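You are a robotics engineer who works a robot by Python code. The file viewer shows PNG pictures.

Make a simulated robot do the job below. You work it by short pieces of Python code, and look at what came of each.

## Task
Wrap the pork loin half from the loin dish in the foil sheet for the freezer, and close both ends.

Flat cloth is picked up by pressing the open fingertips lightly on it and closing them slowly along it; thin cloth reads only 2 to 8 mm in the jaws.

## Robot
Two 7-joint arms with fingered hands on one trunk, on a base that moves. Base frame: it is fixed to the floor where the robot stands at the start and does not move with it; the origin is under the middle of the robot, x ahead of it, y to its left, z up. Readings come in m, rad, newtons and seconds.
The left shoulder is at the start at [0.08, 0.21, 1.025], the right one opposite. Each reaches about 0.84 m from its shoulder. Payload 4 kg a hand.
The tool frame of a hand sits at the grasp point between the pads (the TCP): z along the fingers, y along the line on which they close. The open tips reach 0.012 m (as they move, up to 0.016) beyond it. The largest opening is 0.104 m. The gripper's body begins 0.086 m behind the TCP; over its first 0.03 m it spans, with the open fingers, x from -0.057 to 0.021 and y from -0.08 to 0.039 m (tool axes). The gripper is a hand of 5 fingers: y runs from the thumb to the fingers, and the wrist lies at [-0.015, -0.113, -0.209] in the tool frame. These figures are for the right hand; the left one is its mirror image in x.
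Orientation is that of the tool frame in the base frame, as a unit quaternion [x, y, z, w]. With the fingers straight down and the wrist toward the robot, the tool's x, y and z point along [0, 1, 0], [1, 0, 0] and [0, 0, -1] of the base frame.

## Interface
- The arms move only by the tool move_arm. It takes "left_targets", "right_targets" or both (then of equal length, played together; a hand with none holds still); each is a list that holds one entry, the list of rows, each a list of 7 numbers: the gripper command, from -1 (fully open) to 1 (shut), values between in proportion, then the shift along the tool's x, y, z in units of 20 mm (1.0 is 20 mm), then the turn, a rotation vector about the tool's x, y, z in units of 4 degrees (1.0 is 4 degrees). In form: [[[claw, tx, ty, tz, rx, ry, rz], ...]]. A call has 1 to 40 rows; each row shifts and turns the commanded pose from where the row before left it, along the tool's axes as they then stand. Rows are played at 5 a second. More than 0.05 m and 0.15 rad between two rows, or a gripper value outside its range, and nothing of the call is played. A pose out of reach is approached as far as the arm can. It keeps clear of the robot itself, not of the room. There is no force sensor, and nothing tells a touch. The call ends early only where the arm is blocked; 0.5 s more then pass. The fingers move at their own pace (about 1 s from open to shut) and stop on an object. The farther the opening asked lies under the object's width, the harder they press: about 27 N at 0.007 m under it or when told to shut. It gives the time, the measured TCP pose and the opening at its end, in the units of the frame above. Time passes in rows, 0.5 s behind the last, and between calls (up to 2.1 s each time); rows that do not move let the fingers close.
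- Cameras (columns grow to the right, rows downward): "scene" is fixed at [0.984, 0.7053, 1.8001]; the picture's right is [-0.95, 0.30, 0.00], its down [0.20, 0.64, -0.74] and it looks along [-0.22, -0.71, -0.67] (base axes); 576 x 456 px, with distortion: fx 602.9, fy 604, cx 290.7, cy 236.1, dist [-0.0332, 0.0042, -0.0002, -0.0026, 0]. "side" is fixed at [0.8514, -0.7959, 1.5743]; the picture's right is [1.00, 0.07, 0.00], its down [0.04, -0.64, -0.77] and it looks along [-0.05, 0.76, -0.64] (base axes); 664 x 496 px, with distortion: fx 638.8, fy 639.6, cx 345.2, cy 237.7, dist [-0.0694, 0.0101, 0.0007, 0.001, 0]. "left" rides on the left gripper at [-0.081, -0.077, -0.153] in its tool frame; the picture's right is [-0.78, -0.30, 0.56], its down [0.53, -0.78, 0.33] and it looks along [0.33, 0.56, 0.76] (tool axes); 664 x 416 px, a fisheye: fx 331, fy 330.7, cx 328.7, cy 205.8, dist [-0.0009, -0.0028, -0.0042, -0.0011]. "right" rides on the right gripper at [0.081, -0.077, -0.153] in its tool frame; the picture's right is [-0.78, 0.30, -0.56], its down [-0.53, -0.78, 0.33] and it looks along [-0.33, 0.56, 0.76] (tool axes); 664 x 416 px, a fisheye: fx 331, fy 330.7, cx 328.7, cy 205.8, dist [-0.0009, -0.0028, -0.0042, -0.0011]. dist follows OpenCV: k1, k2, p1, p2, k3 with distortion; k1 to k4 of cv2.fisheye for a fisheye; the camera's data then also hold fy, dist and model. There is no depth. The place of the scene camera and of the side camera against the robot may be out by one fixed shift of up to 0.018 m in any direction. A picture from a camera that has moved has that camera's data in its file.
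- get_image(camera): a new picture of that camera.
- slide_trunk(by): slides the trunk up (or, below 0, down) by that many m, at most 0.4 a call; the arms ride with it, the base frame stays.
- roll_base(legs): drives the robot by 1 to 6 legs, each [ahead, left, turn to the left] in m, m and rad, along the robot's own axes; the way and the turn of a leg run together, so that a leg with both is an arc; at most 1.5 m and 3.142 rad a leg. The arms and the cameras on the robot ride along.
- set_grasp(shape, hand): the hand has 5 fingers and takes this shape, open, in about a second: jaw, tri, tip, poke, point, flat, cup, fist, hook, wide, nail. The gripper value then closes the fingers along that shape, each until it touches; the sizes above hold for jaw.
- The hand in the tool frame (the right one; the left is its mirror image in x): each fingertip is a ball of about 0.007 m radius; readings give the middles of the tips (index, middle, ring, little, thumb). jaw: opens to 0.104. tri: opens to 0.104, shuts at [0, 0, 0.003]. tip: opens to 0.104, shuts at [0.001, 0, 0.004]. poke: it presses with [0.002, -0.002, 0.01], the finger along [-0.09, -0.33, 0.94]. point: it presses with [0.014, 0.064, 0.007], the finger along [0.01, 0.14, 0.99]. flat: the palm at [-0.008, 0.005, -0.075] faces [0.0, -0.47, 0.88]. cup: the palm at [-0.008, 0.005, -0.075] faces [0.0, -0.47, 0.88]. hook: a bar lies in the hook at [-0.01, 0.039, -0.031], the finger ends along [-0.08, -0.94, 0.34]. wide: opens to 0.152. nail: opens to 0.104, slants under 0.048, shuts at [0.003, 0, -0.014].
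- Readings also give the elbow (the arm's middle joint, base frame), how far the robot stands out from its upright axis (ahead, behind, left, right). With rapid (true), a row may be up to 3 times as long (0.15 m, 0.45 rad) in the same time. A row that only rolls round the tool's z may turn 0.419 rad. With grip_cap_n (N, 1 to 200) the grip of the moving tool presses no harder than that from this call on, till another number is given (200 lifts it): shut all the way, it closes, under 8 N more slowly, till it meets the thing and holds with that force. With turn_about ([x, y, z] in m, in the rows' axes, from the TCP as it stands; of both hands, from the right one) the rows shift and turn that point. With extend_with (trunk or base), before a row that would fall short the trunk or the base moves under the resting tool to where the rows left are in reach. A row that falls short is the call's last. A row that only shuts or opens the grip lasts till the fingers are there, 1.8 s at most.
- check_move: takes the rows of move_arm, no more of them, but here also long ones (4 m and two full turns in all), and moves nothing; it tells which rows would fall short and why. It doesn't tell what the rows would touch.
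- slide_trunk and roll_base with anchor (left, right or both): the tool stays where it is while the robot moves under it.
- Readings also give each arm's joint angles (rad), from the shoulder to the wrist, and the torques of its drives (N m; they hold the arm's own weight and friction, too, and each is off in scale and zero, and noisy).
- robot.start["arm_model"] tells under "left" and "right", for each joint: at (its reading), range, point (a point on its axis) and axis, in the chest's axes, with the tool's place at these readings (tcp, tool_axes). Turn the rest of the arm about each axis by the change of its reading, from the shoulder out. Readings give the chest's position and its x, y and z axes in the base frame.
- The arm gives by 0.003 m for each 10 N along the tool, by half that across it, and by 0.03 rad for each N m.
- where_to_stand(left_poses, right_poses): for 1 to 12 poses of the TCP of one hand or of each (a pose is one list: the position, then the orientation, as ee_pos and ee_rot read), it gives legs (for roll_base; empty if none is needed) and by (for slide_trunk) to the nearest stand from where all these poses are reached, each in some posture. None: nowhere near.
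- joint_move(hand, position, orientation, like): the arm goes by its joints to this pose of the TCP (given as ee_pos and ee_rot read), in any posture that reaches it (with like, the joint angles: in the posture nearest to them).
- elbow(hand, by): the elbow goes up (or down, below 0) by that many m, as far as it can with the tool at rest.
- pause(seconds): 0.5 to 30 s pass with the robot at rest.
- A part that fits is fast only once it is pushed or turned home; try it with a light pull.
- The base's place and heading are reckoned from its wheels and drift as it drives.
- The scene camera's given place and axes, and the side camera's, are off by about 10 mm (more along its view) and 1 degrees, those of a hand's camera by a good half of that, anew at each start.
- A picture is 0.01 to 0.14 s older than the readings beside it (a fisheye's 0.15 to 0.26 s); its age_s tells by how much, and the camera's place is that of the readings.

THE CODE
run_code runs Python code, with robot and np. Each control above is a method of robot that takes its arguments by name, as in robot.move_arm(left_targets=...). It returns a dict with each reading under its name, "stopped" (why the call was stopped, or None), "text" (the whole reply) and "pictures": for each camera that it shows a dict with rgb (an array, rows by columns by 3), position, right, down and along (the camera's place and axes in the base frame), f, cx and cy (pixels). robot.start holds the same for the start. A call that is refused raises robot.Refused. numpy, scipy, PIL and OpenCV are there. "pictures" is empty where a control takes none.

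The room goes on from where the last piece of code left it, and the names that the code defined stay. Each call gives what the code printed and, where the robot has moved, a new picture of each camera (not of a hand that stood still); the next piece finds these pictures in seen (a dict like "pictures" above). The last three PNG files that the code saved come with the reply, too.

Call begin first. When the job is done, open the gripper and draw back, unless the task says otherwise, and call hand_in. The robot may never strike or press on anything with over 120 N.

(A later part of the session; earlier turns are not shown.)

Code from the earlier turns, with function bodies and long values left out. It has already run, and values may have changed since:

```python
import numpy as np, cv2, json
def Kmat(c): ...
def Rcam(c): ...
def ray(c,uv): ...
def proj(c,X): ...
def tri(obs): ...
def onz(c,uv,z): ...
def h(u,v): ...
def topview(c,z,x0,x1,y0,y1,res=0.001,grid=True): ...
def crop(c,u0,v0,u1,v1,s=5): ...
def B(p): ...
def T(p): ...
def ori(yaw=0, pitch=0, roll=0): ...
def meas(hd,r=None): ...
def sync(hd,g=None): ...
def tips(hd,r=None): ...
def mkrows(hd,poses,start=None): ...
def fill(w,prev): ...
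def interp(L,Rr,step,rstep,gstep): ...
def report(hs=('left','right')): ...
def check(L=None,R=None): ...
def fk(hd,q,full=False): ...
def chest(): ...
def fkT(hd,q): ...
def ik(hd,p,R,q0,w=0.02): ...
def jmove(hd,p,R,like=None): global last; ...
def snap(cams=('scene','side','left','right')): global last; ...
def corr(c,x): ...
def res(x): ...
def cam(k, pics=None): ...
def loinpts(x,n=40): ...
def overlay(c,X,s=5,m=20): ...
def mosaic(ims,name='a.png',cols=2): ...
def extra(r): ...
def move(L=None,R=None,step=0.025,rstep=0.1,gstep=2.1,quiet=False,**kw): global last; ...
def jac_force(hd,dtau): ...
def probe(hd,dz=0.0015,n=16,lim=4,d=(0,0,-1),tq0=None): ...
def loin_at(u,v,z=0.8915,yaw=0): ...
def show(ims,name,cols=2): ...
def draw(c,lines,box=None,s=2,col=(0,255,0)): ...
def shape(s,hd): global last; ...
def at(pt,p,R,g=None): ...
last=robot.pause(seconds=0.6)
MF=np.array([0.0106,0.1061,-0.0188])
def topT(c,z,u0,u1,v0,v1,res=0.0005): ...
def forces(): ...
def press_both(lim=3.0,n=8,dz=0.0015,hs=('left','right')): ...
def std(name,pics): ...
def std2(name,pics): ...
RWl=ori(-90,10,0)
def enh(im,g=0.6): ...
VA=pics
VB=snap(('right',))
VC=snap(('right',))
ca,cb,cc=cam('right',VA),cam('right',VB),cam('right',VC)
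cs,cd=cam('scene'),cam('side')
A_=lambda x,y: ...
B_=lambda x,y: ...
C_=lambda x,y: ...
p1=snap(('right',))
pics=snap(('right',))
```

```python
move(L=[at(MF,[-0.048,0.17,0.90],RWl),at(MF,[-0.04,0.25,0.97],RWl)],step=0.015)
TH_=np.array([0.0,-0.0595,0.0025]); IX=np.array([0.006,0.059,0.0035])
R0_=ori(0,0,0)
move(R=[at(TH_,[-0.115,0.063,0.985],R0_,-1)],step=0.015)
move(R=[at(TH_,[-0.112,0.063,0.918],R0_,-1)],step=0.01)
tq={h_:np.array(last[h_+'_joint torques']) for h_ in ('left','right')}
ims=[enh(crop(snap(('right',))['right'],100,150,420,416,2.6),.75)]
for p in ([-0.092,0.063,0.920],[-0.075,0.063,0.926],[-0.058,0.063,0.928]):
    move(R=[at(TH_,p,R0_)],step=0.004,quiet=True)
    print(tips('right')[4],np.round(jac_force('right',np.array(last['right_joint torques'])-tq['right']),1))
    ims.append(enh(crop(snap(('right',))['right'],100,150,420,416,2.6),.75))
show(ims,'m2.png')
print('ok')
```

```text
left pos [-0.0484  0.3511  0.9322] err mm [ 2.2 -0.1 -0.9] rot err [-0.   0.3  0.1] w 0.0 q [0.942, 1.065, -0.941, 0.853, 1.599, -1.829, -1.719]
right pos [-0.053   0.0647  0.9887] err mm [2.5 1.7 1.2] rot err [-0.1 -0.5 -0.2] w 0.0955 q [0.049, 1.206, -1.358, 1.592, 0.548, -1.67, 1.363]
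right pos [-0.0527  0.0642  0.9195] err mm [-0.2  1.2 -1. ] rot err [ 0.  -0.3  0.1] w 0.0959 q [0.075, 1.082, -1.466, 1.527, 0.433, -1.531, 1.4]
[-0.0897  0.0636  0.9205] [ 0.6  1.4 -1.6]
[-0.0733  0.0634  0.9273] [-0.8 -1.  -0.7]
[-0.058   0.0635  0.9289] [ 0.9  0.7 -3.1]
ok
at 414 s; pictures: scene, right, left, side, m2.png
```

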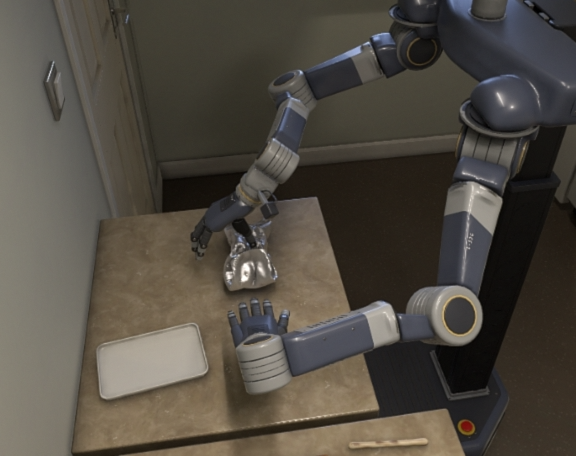

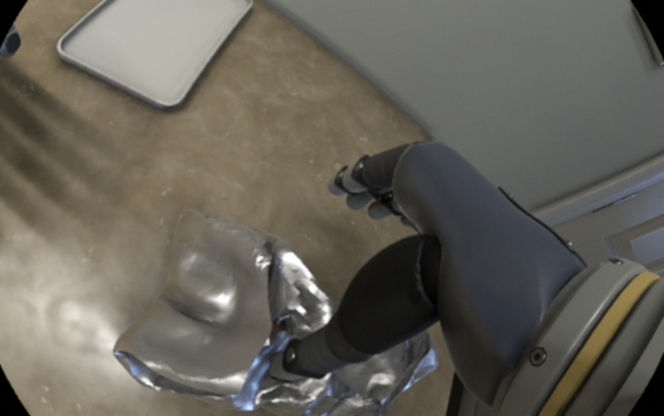

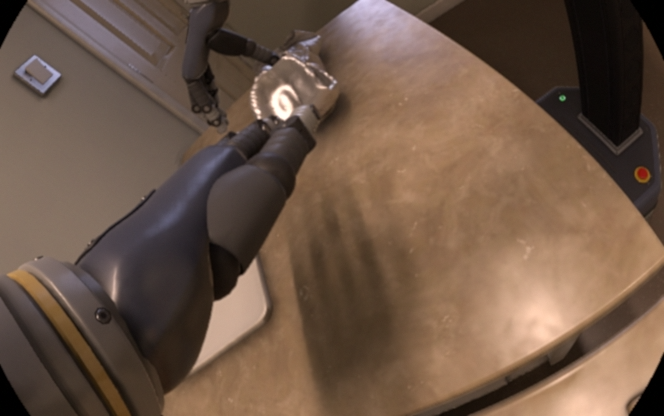

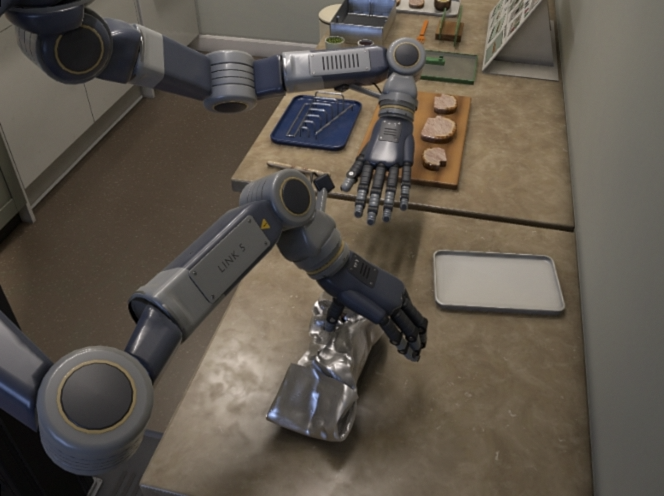

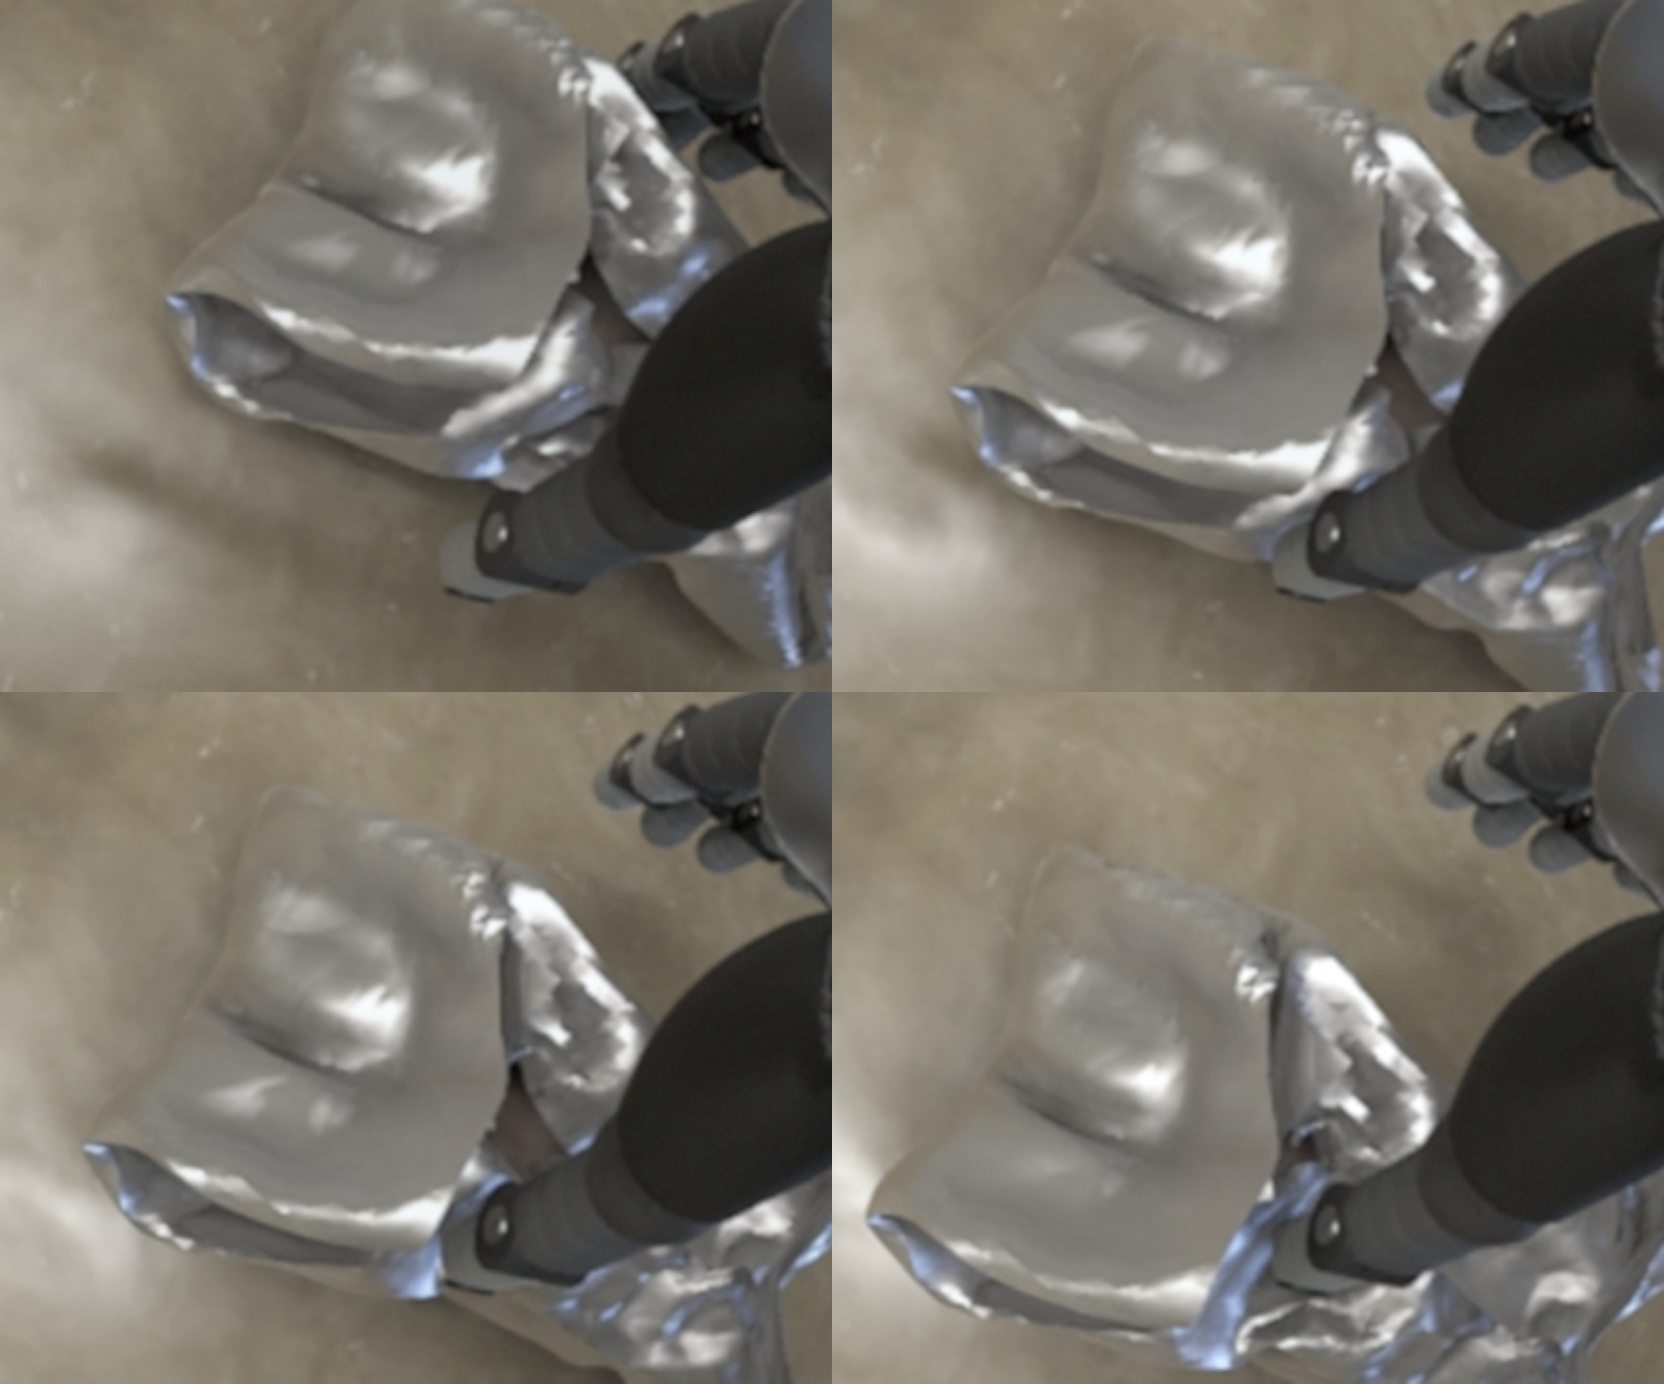

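```python
move(R=[at(TH_,[-0.048,0.063,0.927],R0_)],step=0.004,quiet=True)
print(tips('right')[4],np.round(jac_force('right',np.array(last['right_joint torques'])-tq['right']),1))
move(R=[at(TH_,[-0.05,0.063,0.985],R0_)],step=0.01,quiet=True)
def inspect(name):
    global VB,VC
    move(R=[([0.035,-0.03,0.99],ori(0,-5,0),0.8),([0.035,-0.03,0.955],ori(0,-5,0),0.8)],step=0.02,quiet=True)
    VB=snap(('right',))
    move(R=[([0.035,-0.03,0.99],ori(0,-5,0),0.8),([-0.03,-0.02,0.985],ori(0,0,0),0.8)],step=0.02,quiet=True)
    VC=snap()
    show([enh(topT(cam('right',v),0.925,-0.115,0.03,-0.09,0.16,0.00025),.75) for v in (VB,VC)],name,1)
inspect('m3.png')
print('ok')
```

```text
[-0.0483  0.0636  0.9295] [-1.3 -1.1 -1. ]
ok
at 422 s; pictures: scene, right, side, m3.png
```

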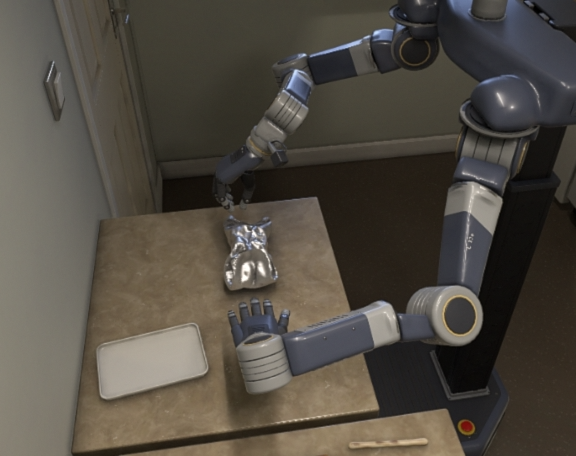

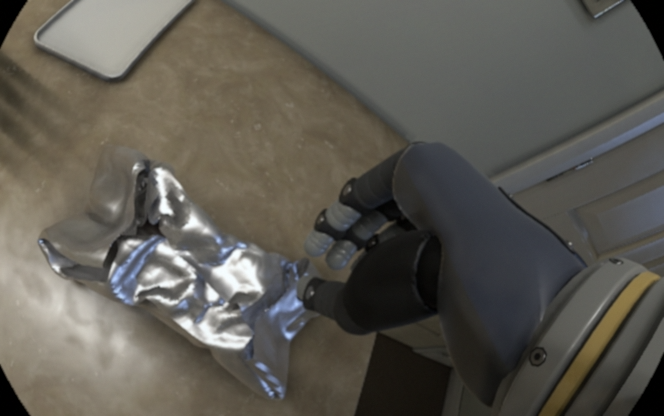

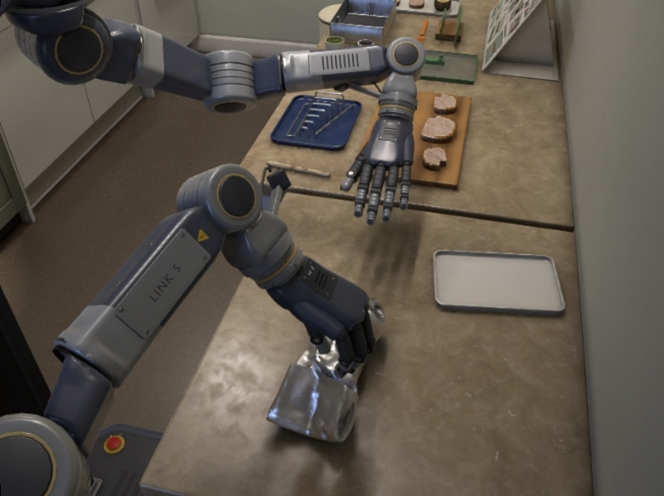

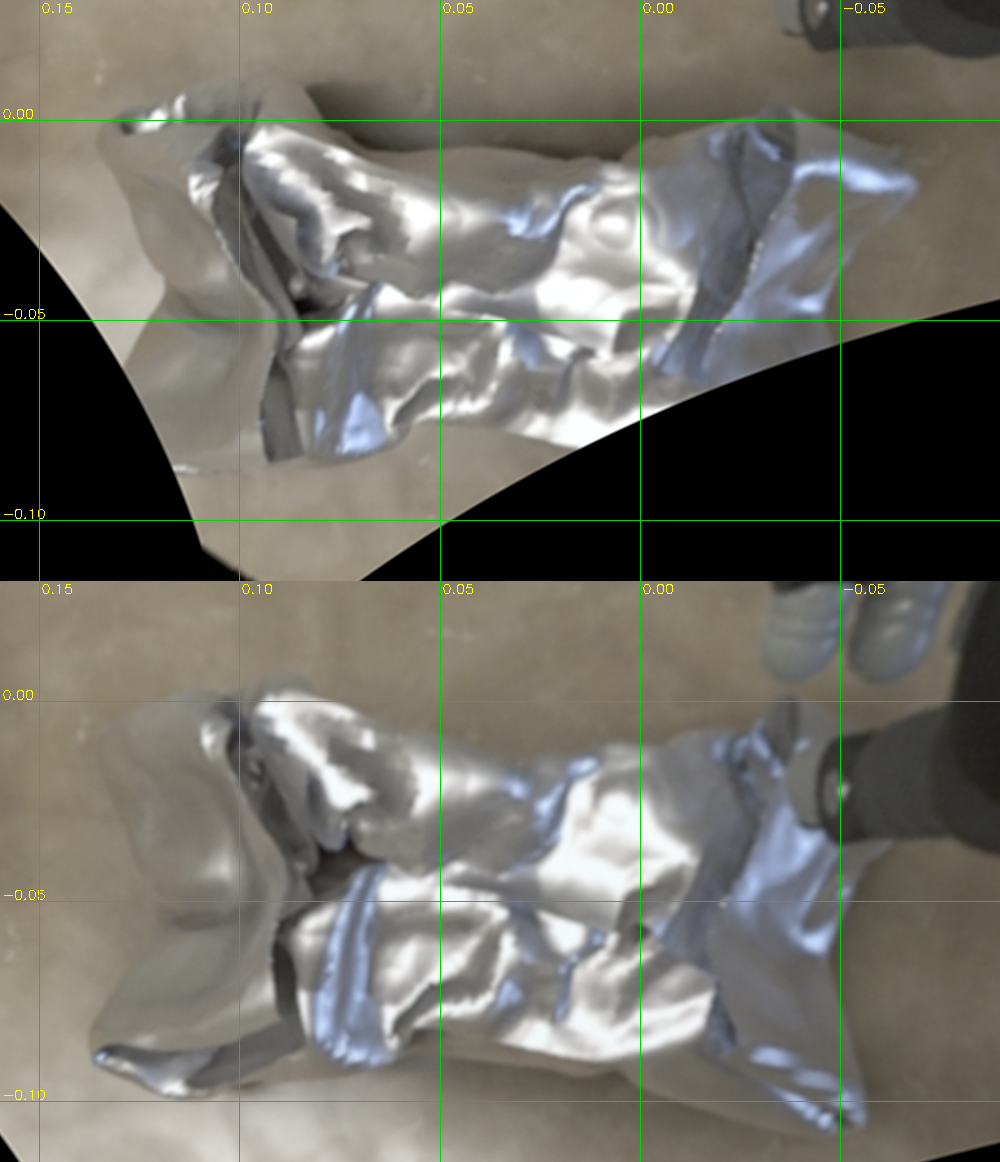

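```python
move(R=[at(IX,[0.022,0.080,0.99],R0_,-1)],step=0.015,quiet=True)
move(R=[at(IX,[0.022,0.080,0.922],R0_,-1)],step=0.01,quiet=True)
tq={h_:np.array(last[h_+'_joint torques']) for h_ in ('left','right')}
ims=[]
for p in ([0.0,0.080,0.924],[-0.018,0.080,0.929],[-0.034,0.080,0.933],[-0.048,0.080,0.935]):
    move(R=[at(IX,p,R0_)],step=0.004,quiet=True)
    print(tips('right')[0],np.round(jac_force('right',np.array(last['right_joint torques'])-tq['right']),1))
    ims.append(enh(crop(snap(('right',))['right'],170,80,450,320,3),.75))
show(ims,'m4.png')
print('ok')
```

```text
[0.001  0.0796 0.9265] [-0.8 -1.4  3. ]
[-0.0175  0.0797  0.9298] [-0.1 -0.9  1.5]
[-0.0345  0.0806  0.9359] [ 0.7 -0.6  2.9]
[-0.0488  0.082   0.9376] [1.7 0.3 2.4]
ok
at 431 s; pictures: scene, right, side, m4.png
```

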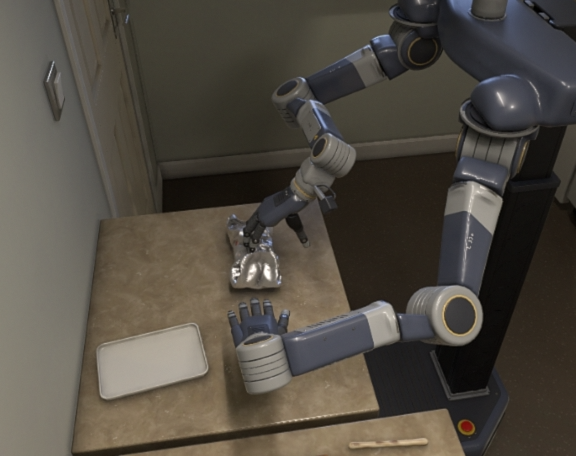

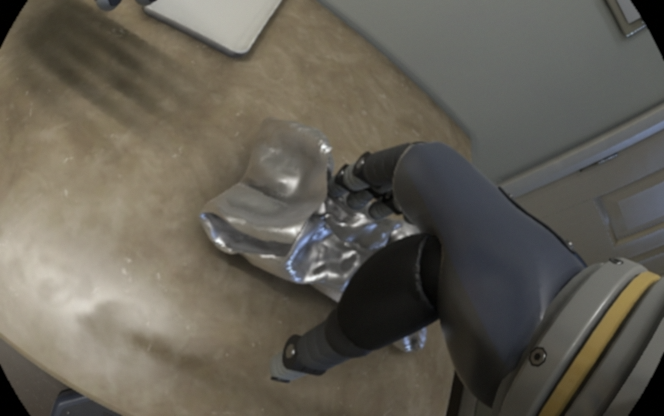

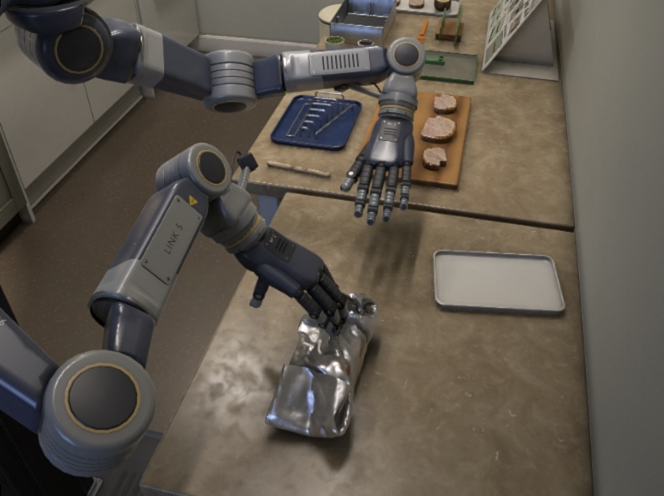

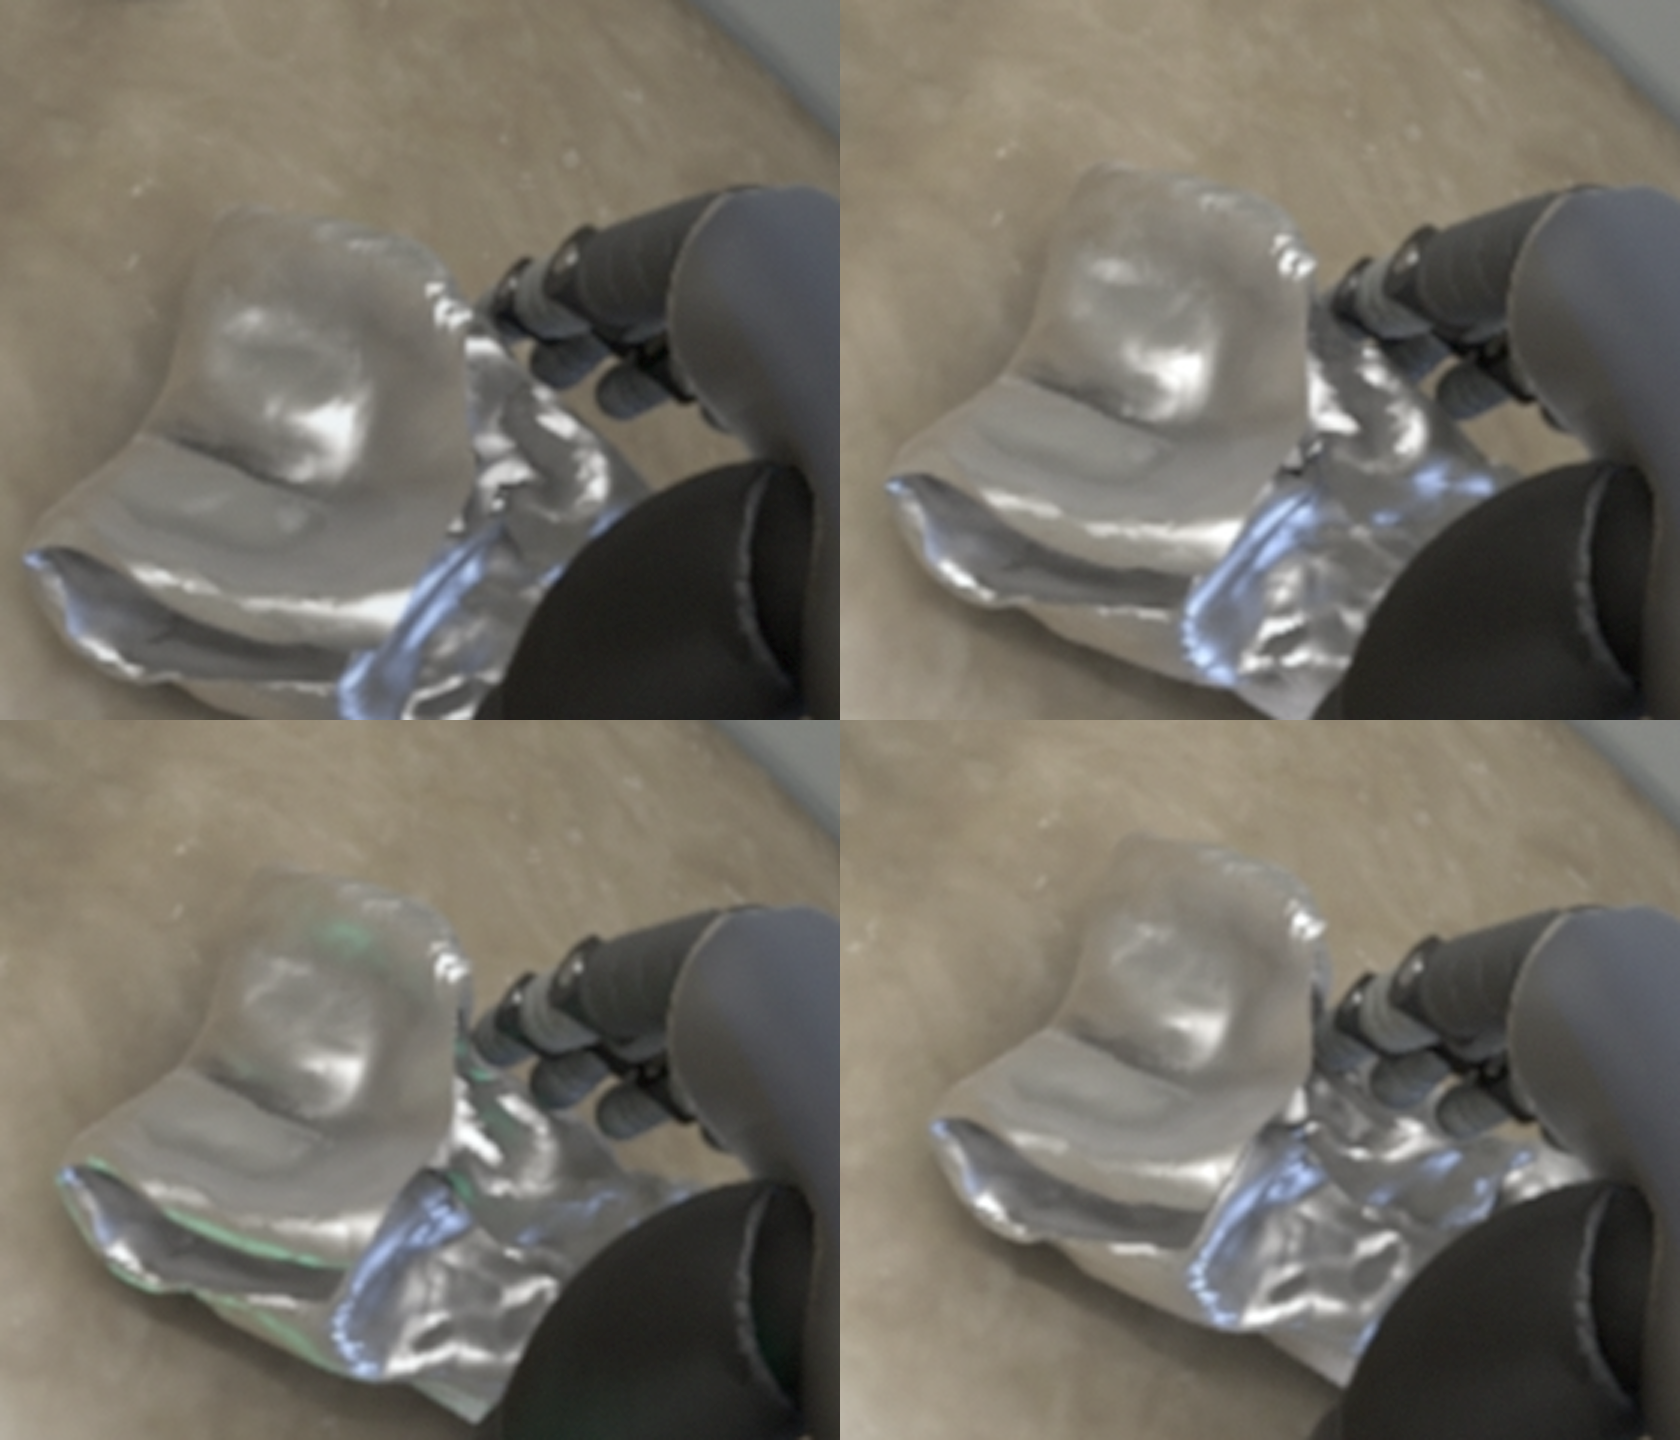

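```python
move(R=[at(IX,[-0.045,0.080,0.99],R0_)],step=0.01,quiet=True)
inspect('m5.png')
print('ok')
```

```text
ok
at 437 s; pictures: scene, right, side, m5.png
```

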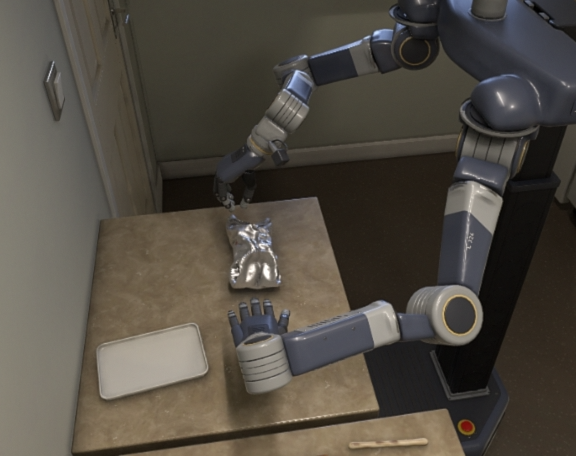

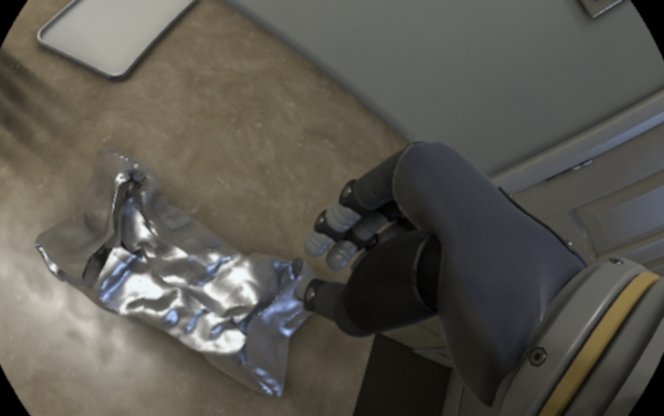

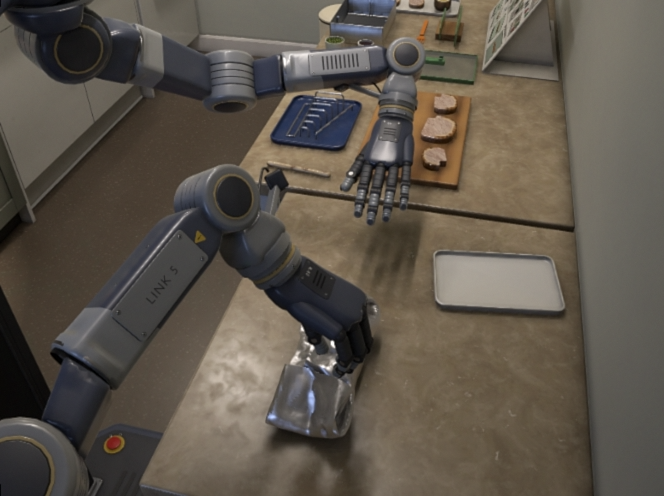

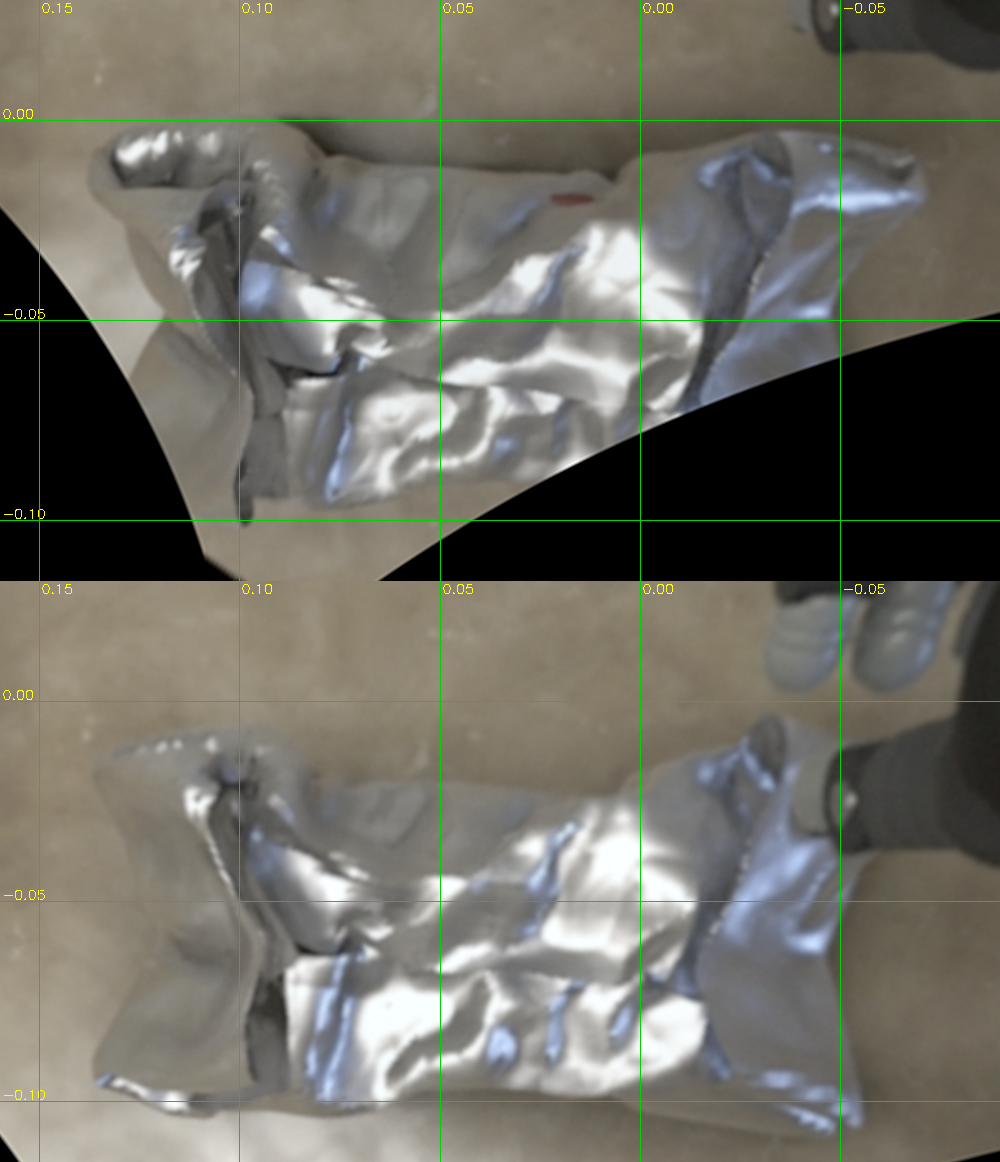

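```python
def gof(w): return 1-2*w/0.104
move(R=[([-0.056,0.088,0.99],R0_,-1)],step=0.015,quiet=True)
move(R=[([-0.056,0.088,0.921],R0_,-1)],step=0.01)
ims=[]
for w in (0.085,0.068,0.055,0.044):
    move(R=[(None,None,gof(w))],gstep=0.08,grip_cap_n=8,quiet=True)
    print(last['right_gripper_width'])
    ims.append(enh(crop(snap(('right',))['right'],150,110,450,400,2.6),.75))
show(ims,'m6.png')
print('ok')
```

```text
right pos [-0.0553  0.0886  0.9215] err mm [0.7 0.6 0.5] rot err [-0.1 -0.1  0. ] w 0.0996 q [-0.017, 1.093, -1.433, 1.464, 0.436, -1.545, 1.419]
0.09
0.0533
0.0482
0.0359
ok
at 448 s; pictures: scene, right, side, m6.png
```

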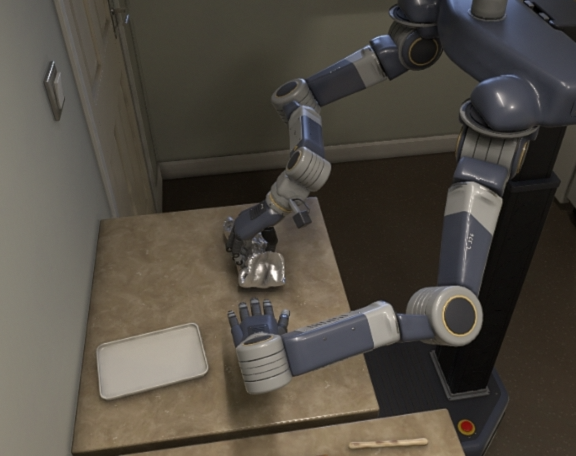

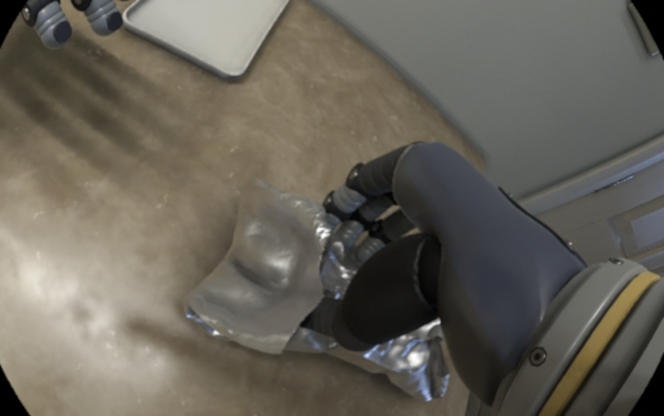

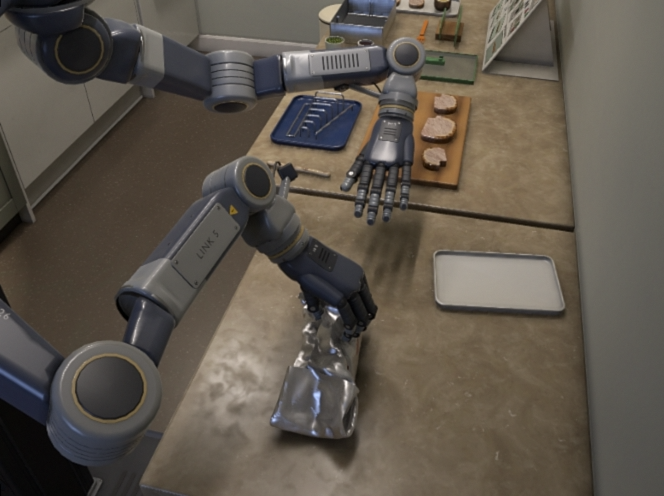

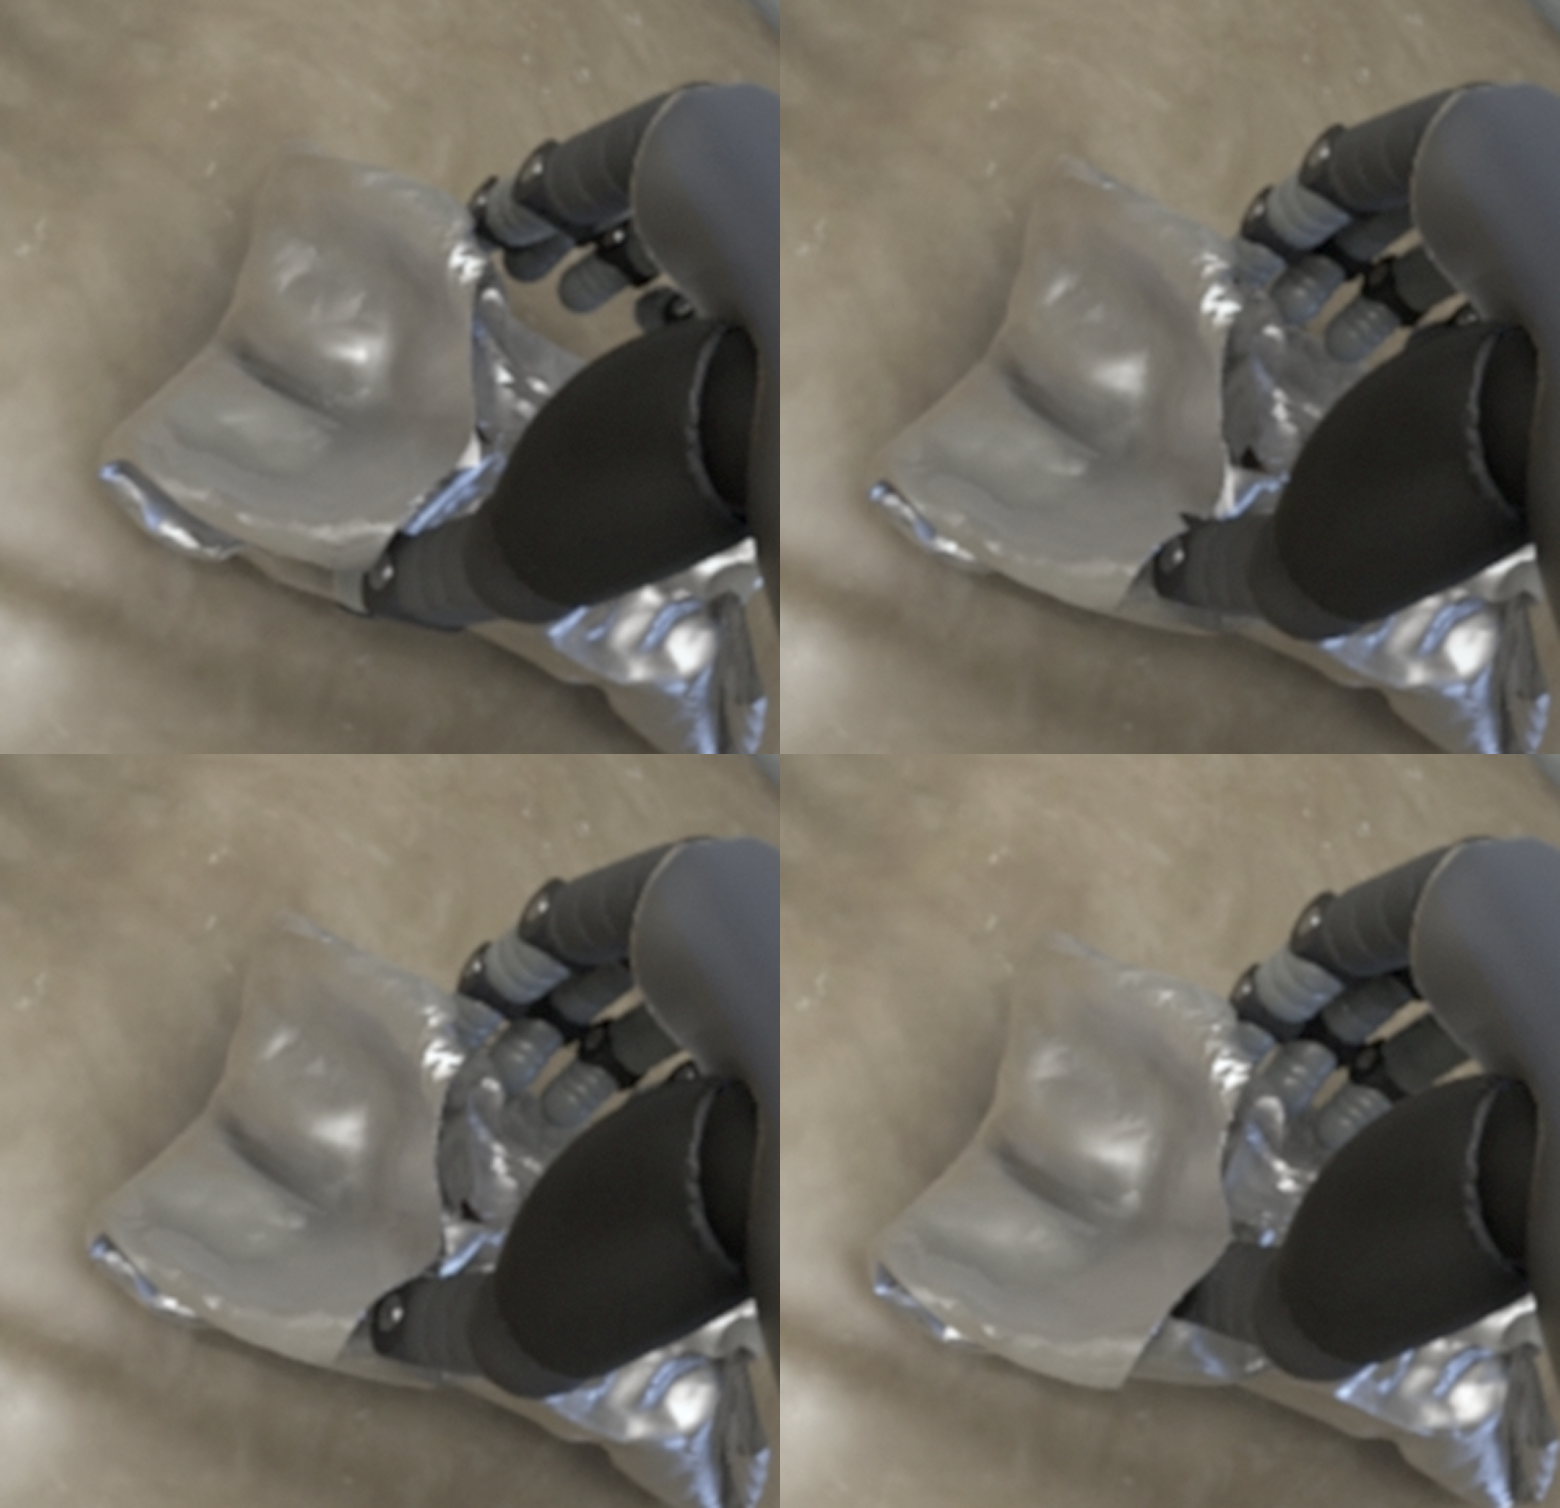

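```python
move(R=[(None,None,gof(0.056))],gstep=0.08,quiet=True)
move(R=[([-0.056,0.078,0.93],R0_),([-0.056,0.070,0.95],R0_),([-0.056,0.065,0.99],R0_)],step=0.006,quiet=True)
inspect('m7.png')
print('ok')
```

```text
ok
at 458 s; pictures: scene, right, side, m7.png
```

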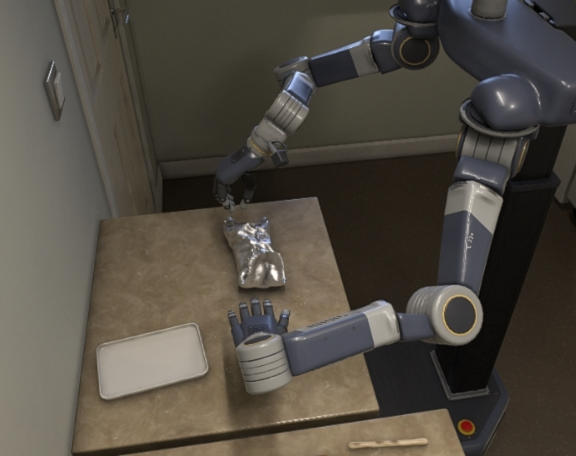

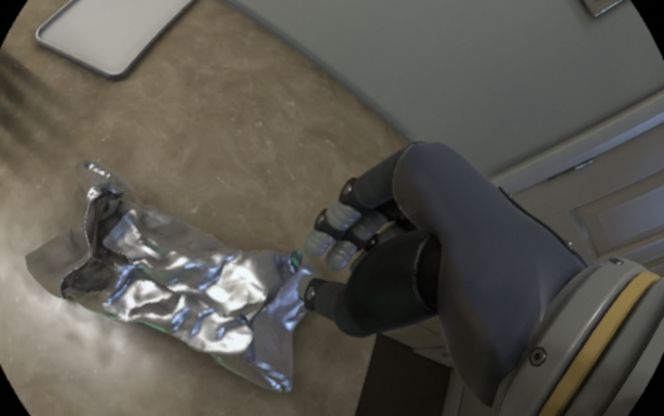

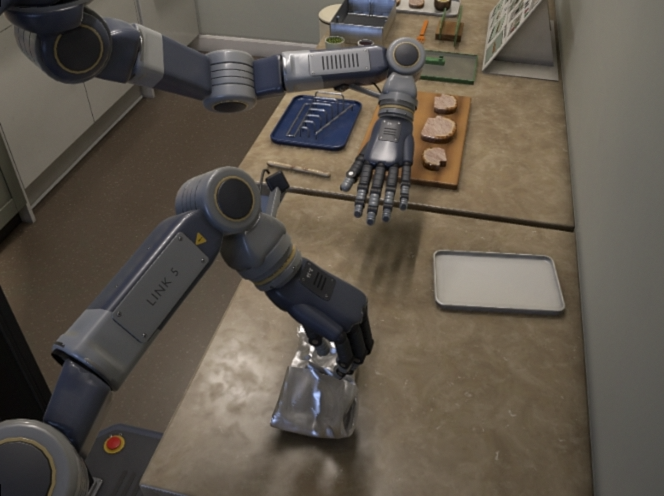

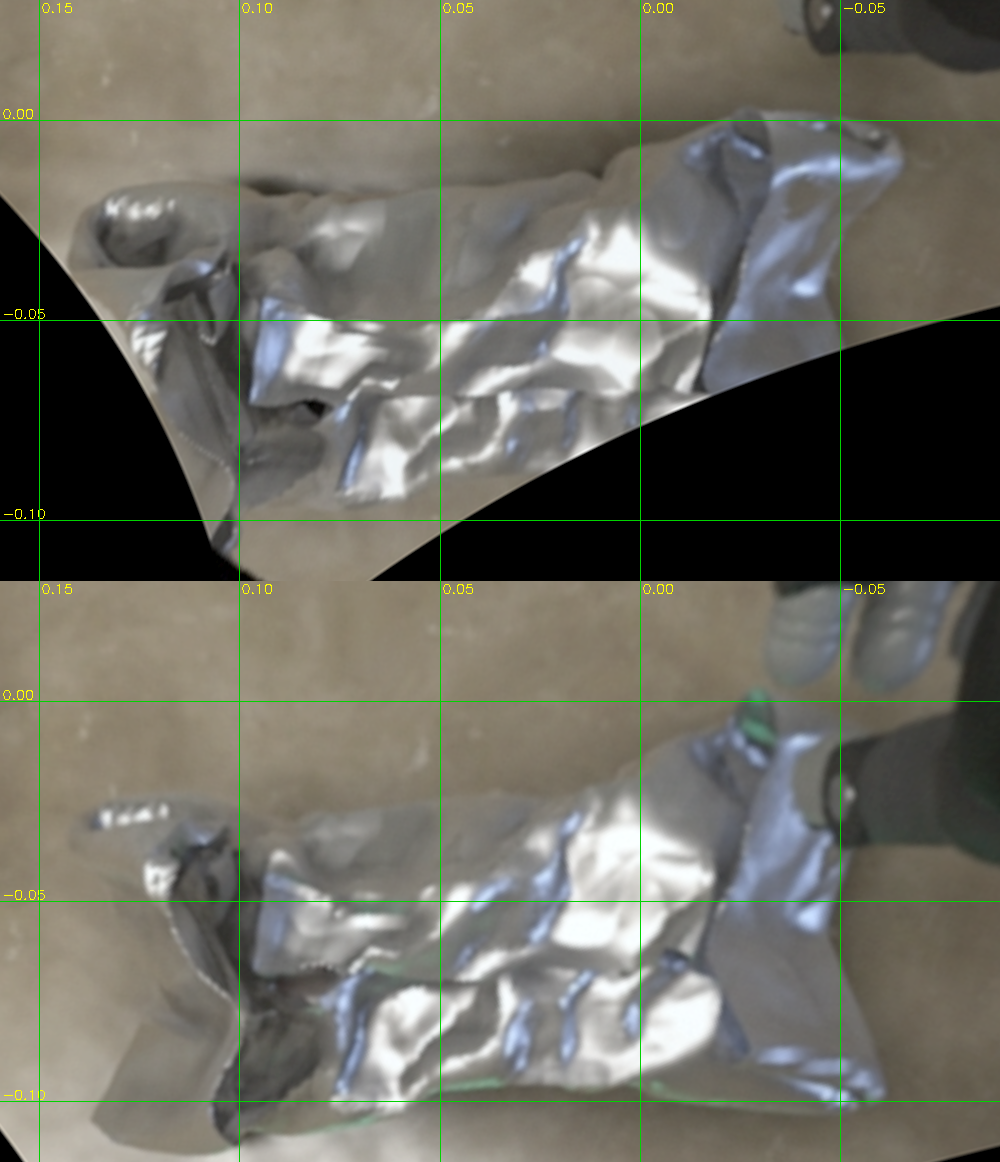

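```python
move(L=[at(MF,[-0.06,0.27,1.0],RWl)],step=0.02,quiet=True)
shape('jaw','left'); sync('left')
RU=ori(-85,0,0)
move(L=[([-0.075,0.16,1.0],RU,-1)],step=0.02)
pics=snap()
show([enh(crop(VC['right'],0,130,200,340,4),.75),enh(crop(VB['right'],0,150,200,360,4),.75),enh(crop(pics['left'],260,80,520,300,3.2),.75),enh(crop(VC['scene'],215,210,300,300,8),.75)],'m8.png')
print('ok')
```

```text
jaw [[-0.0064, 0.0577, 0.0024], [0.011, 0.0627, 0.0042], [0.028, 0.0637, -0.0013], [0.0444, 0.0604, -0.0211], [-0.0104, -0.0529, 0.0044]] []
left pos [-0.0746  0.1596  1.002 ] err mm [ 0.4 -0.4  2. ] rot err [-0.1 -0.2 -0.1] w 0.1038 q [0.822, 1.009, -1.038, 1.574, 1.485, -1.632, -0.897]
ok
at 462 s; pictures: scene, left, side, m8.png
```

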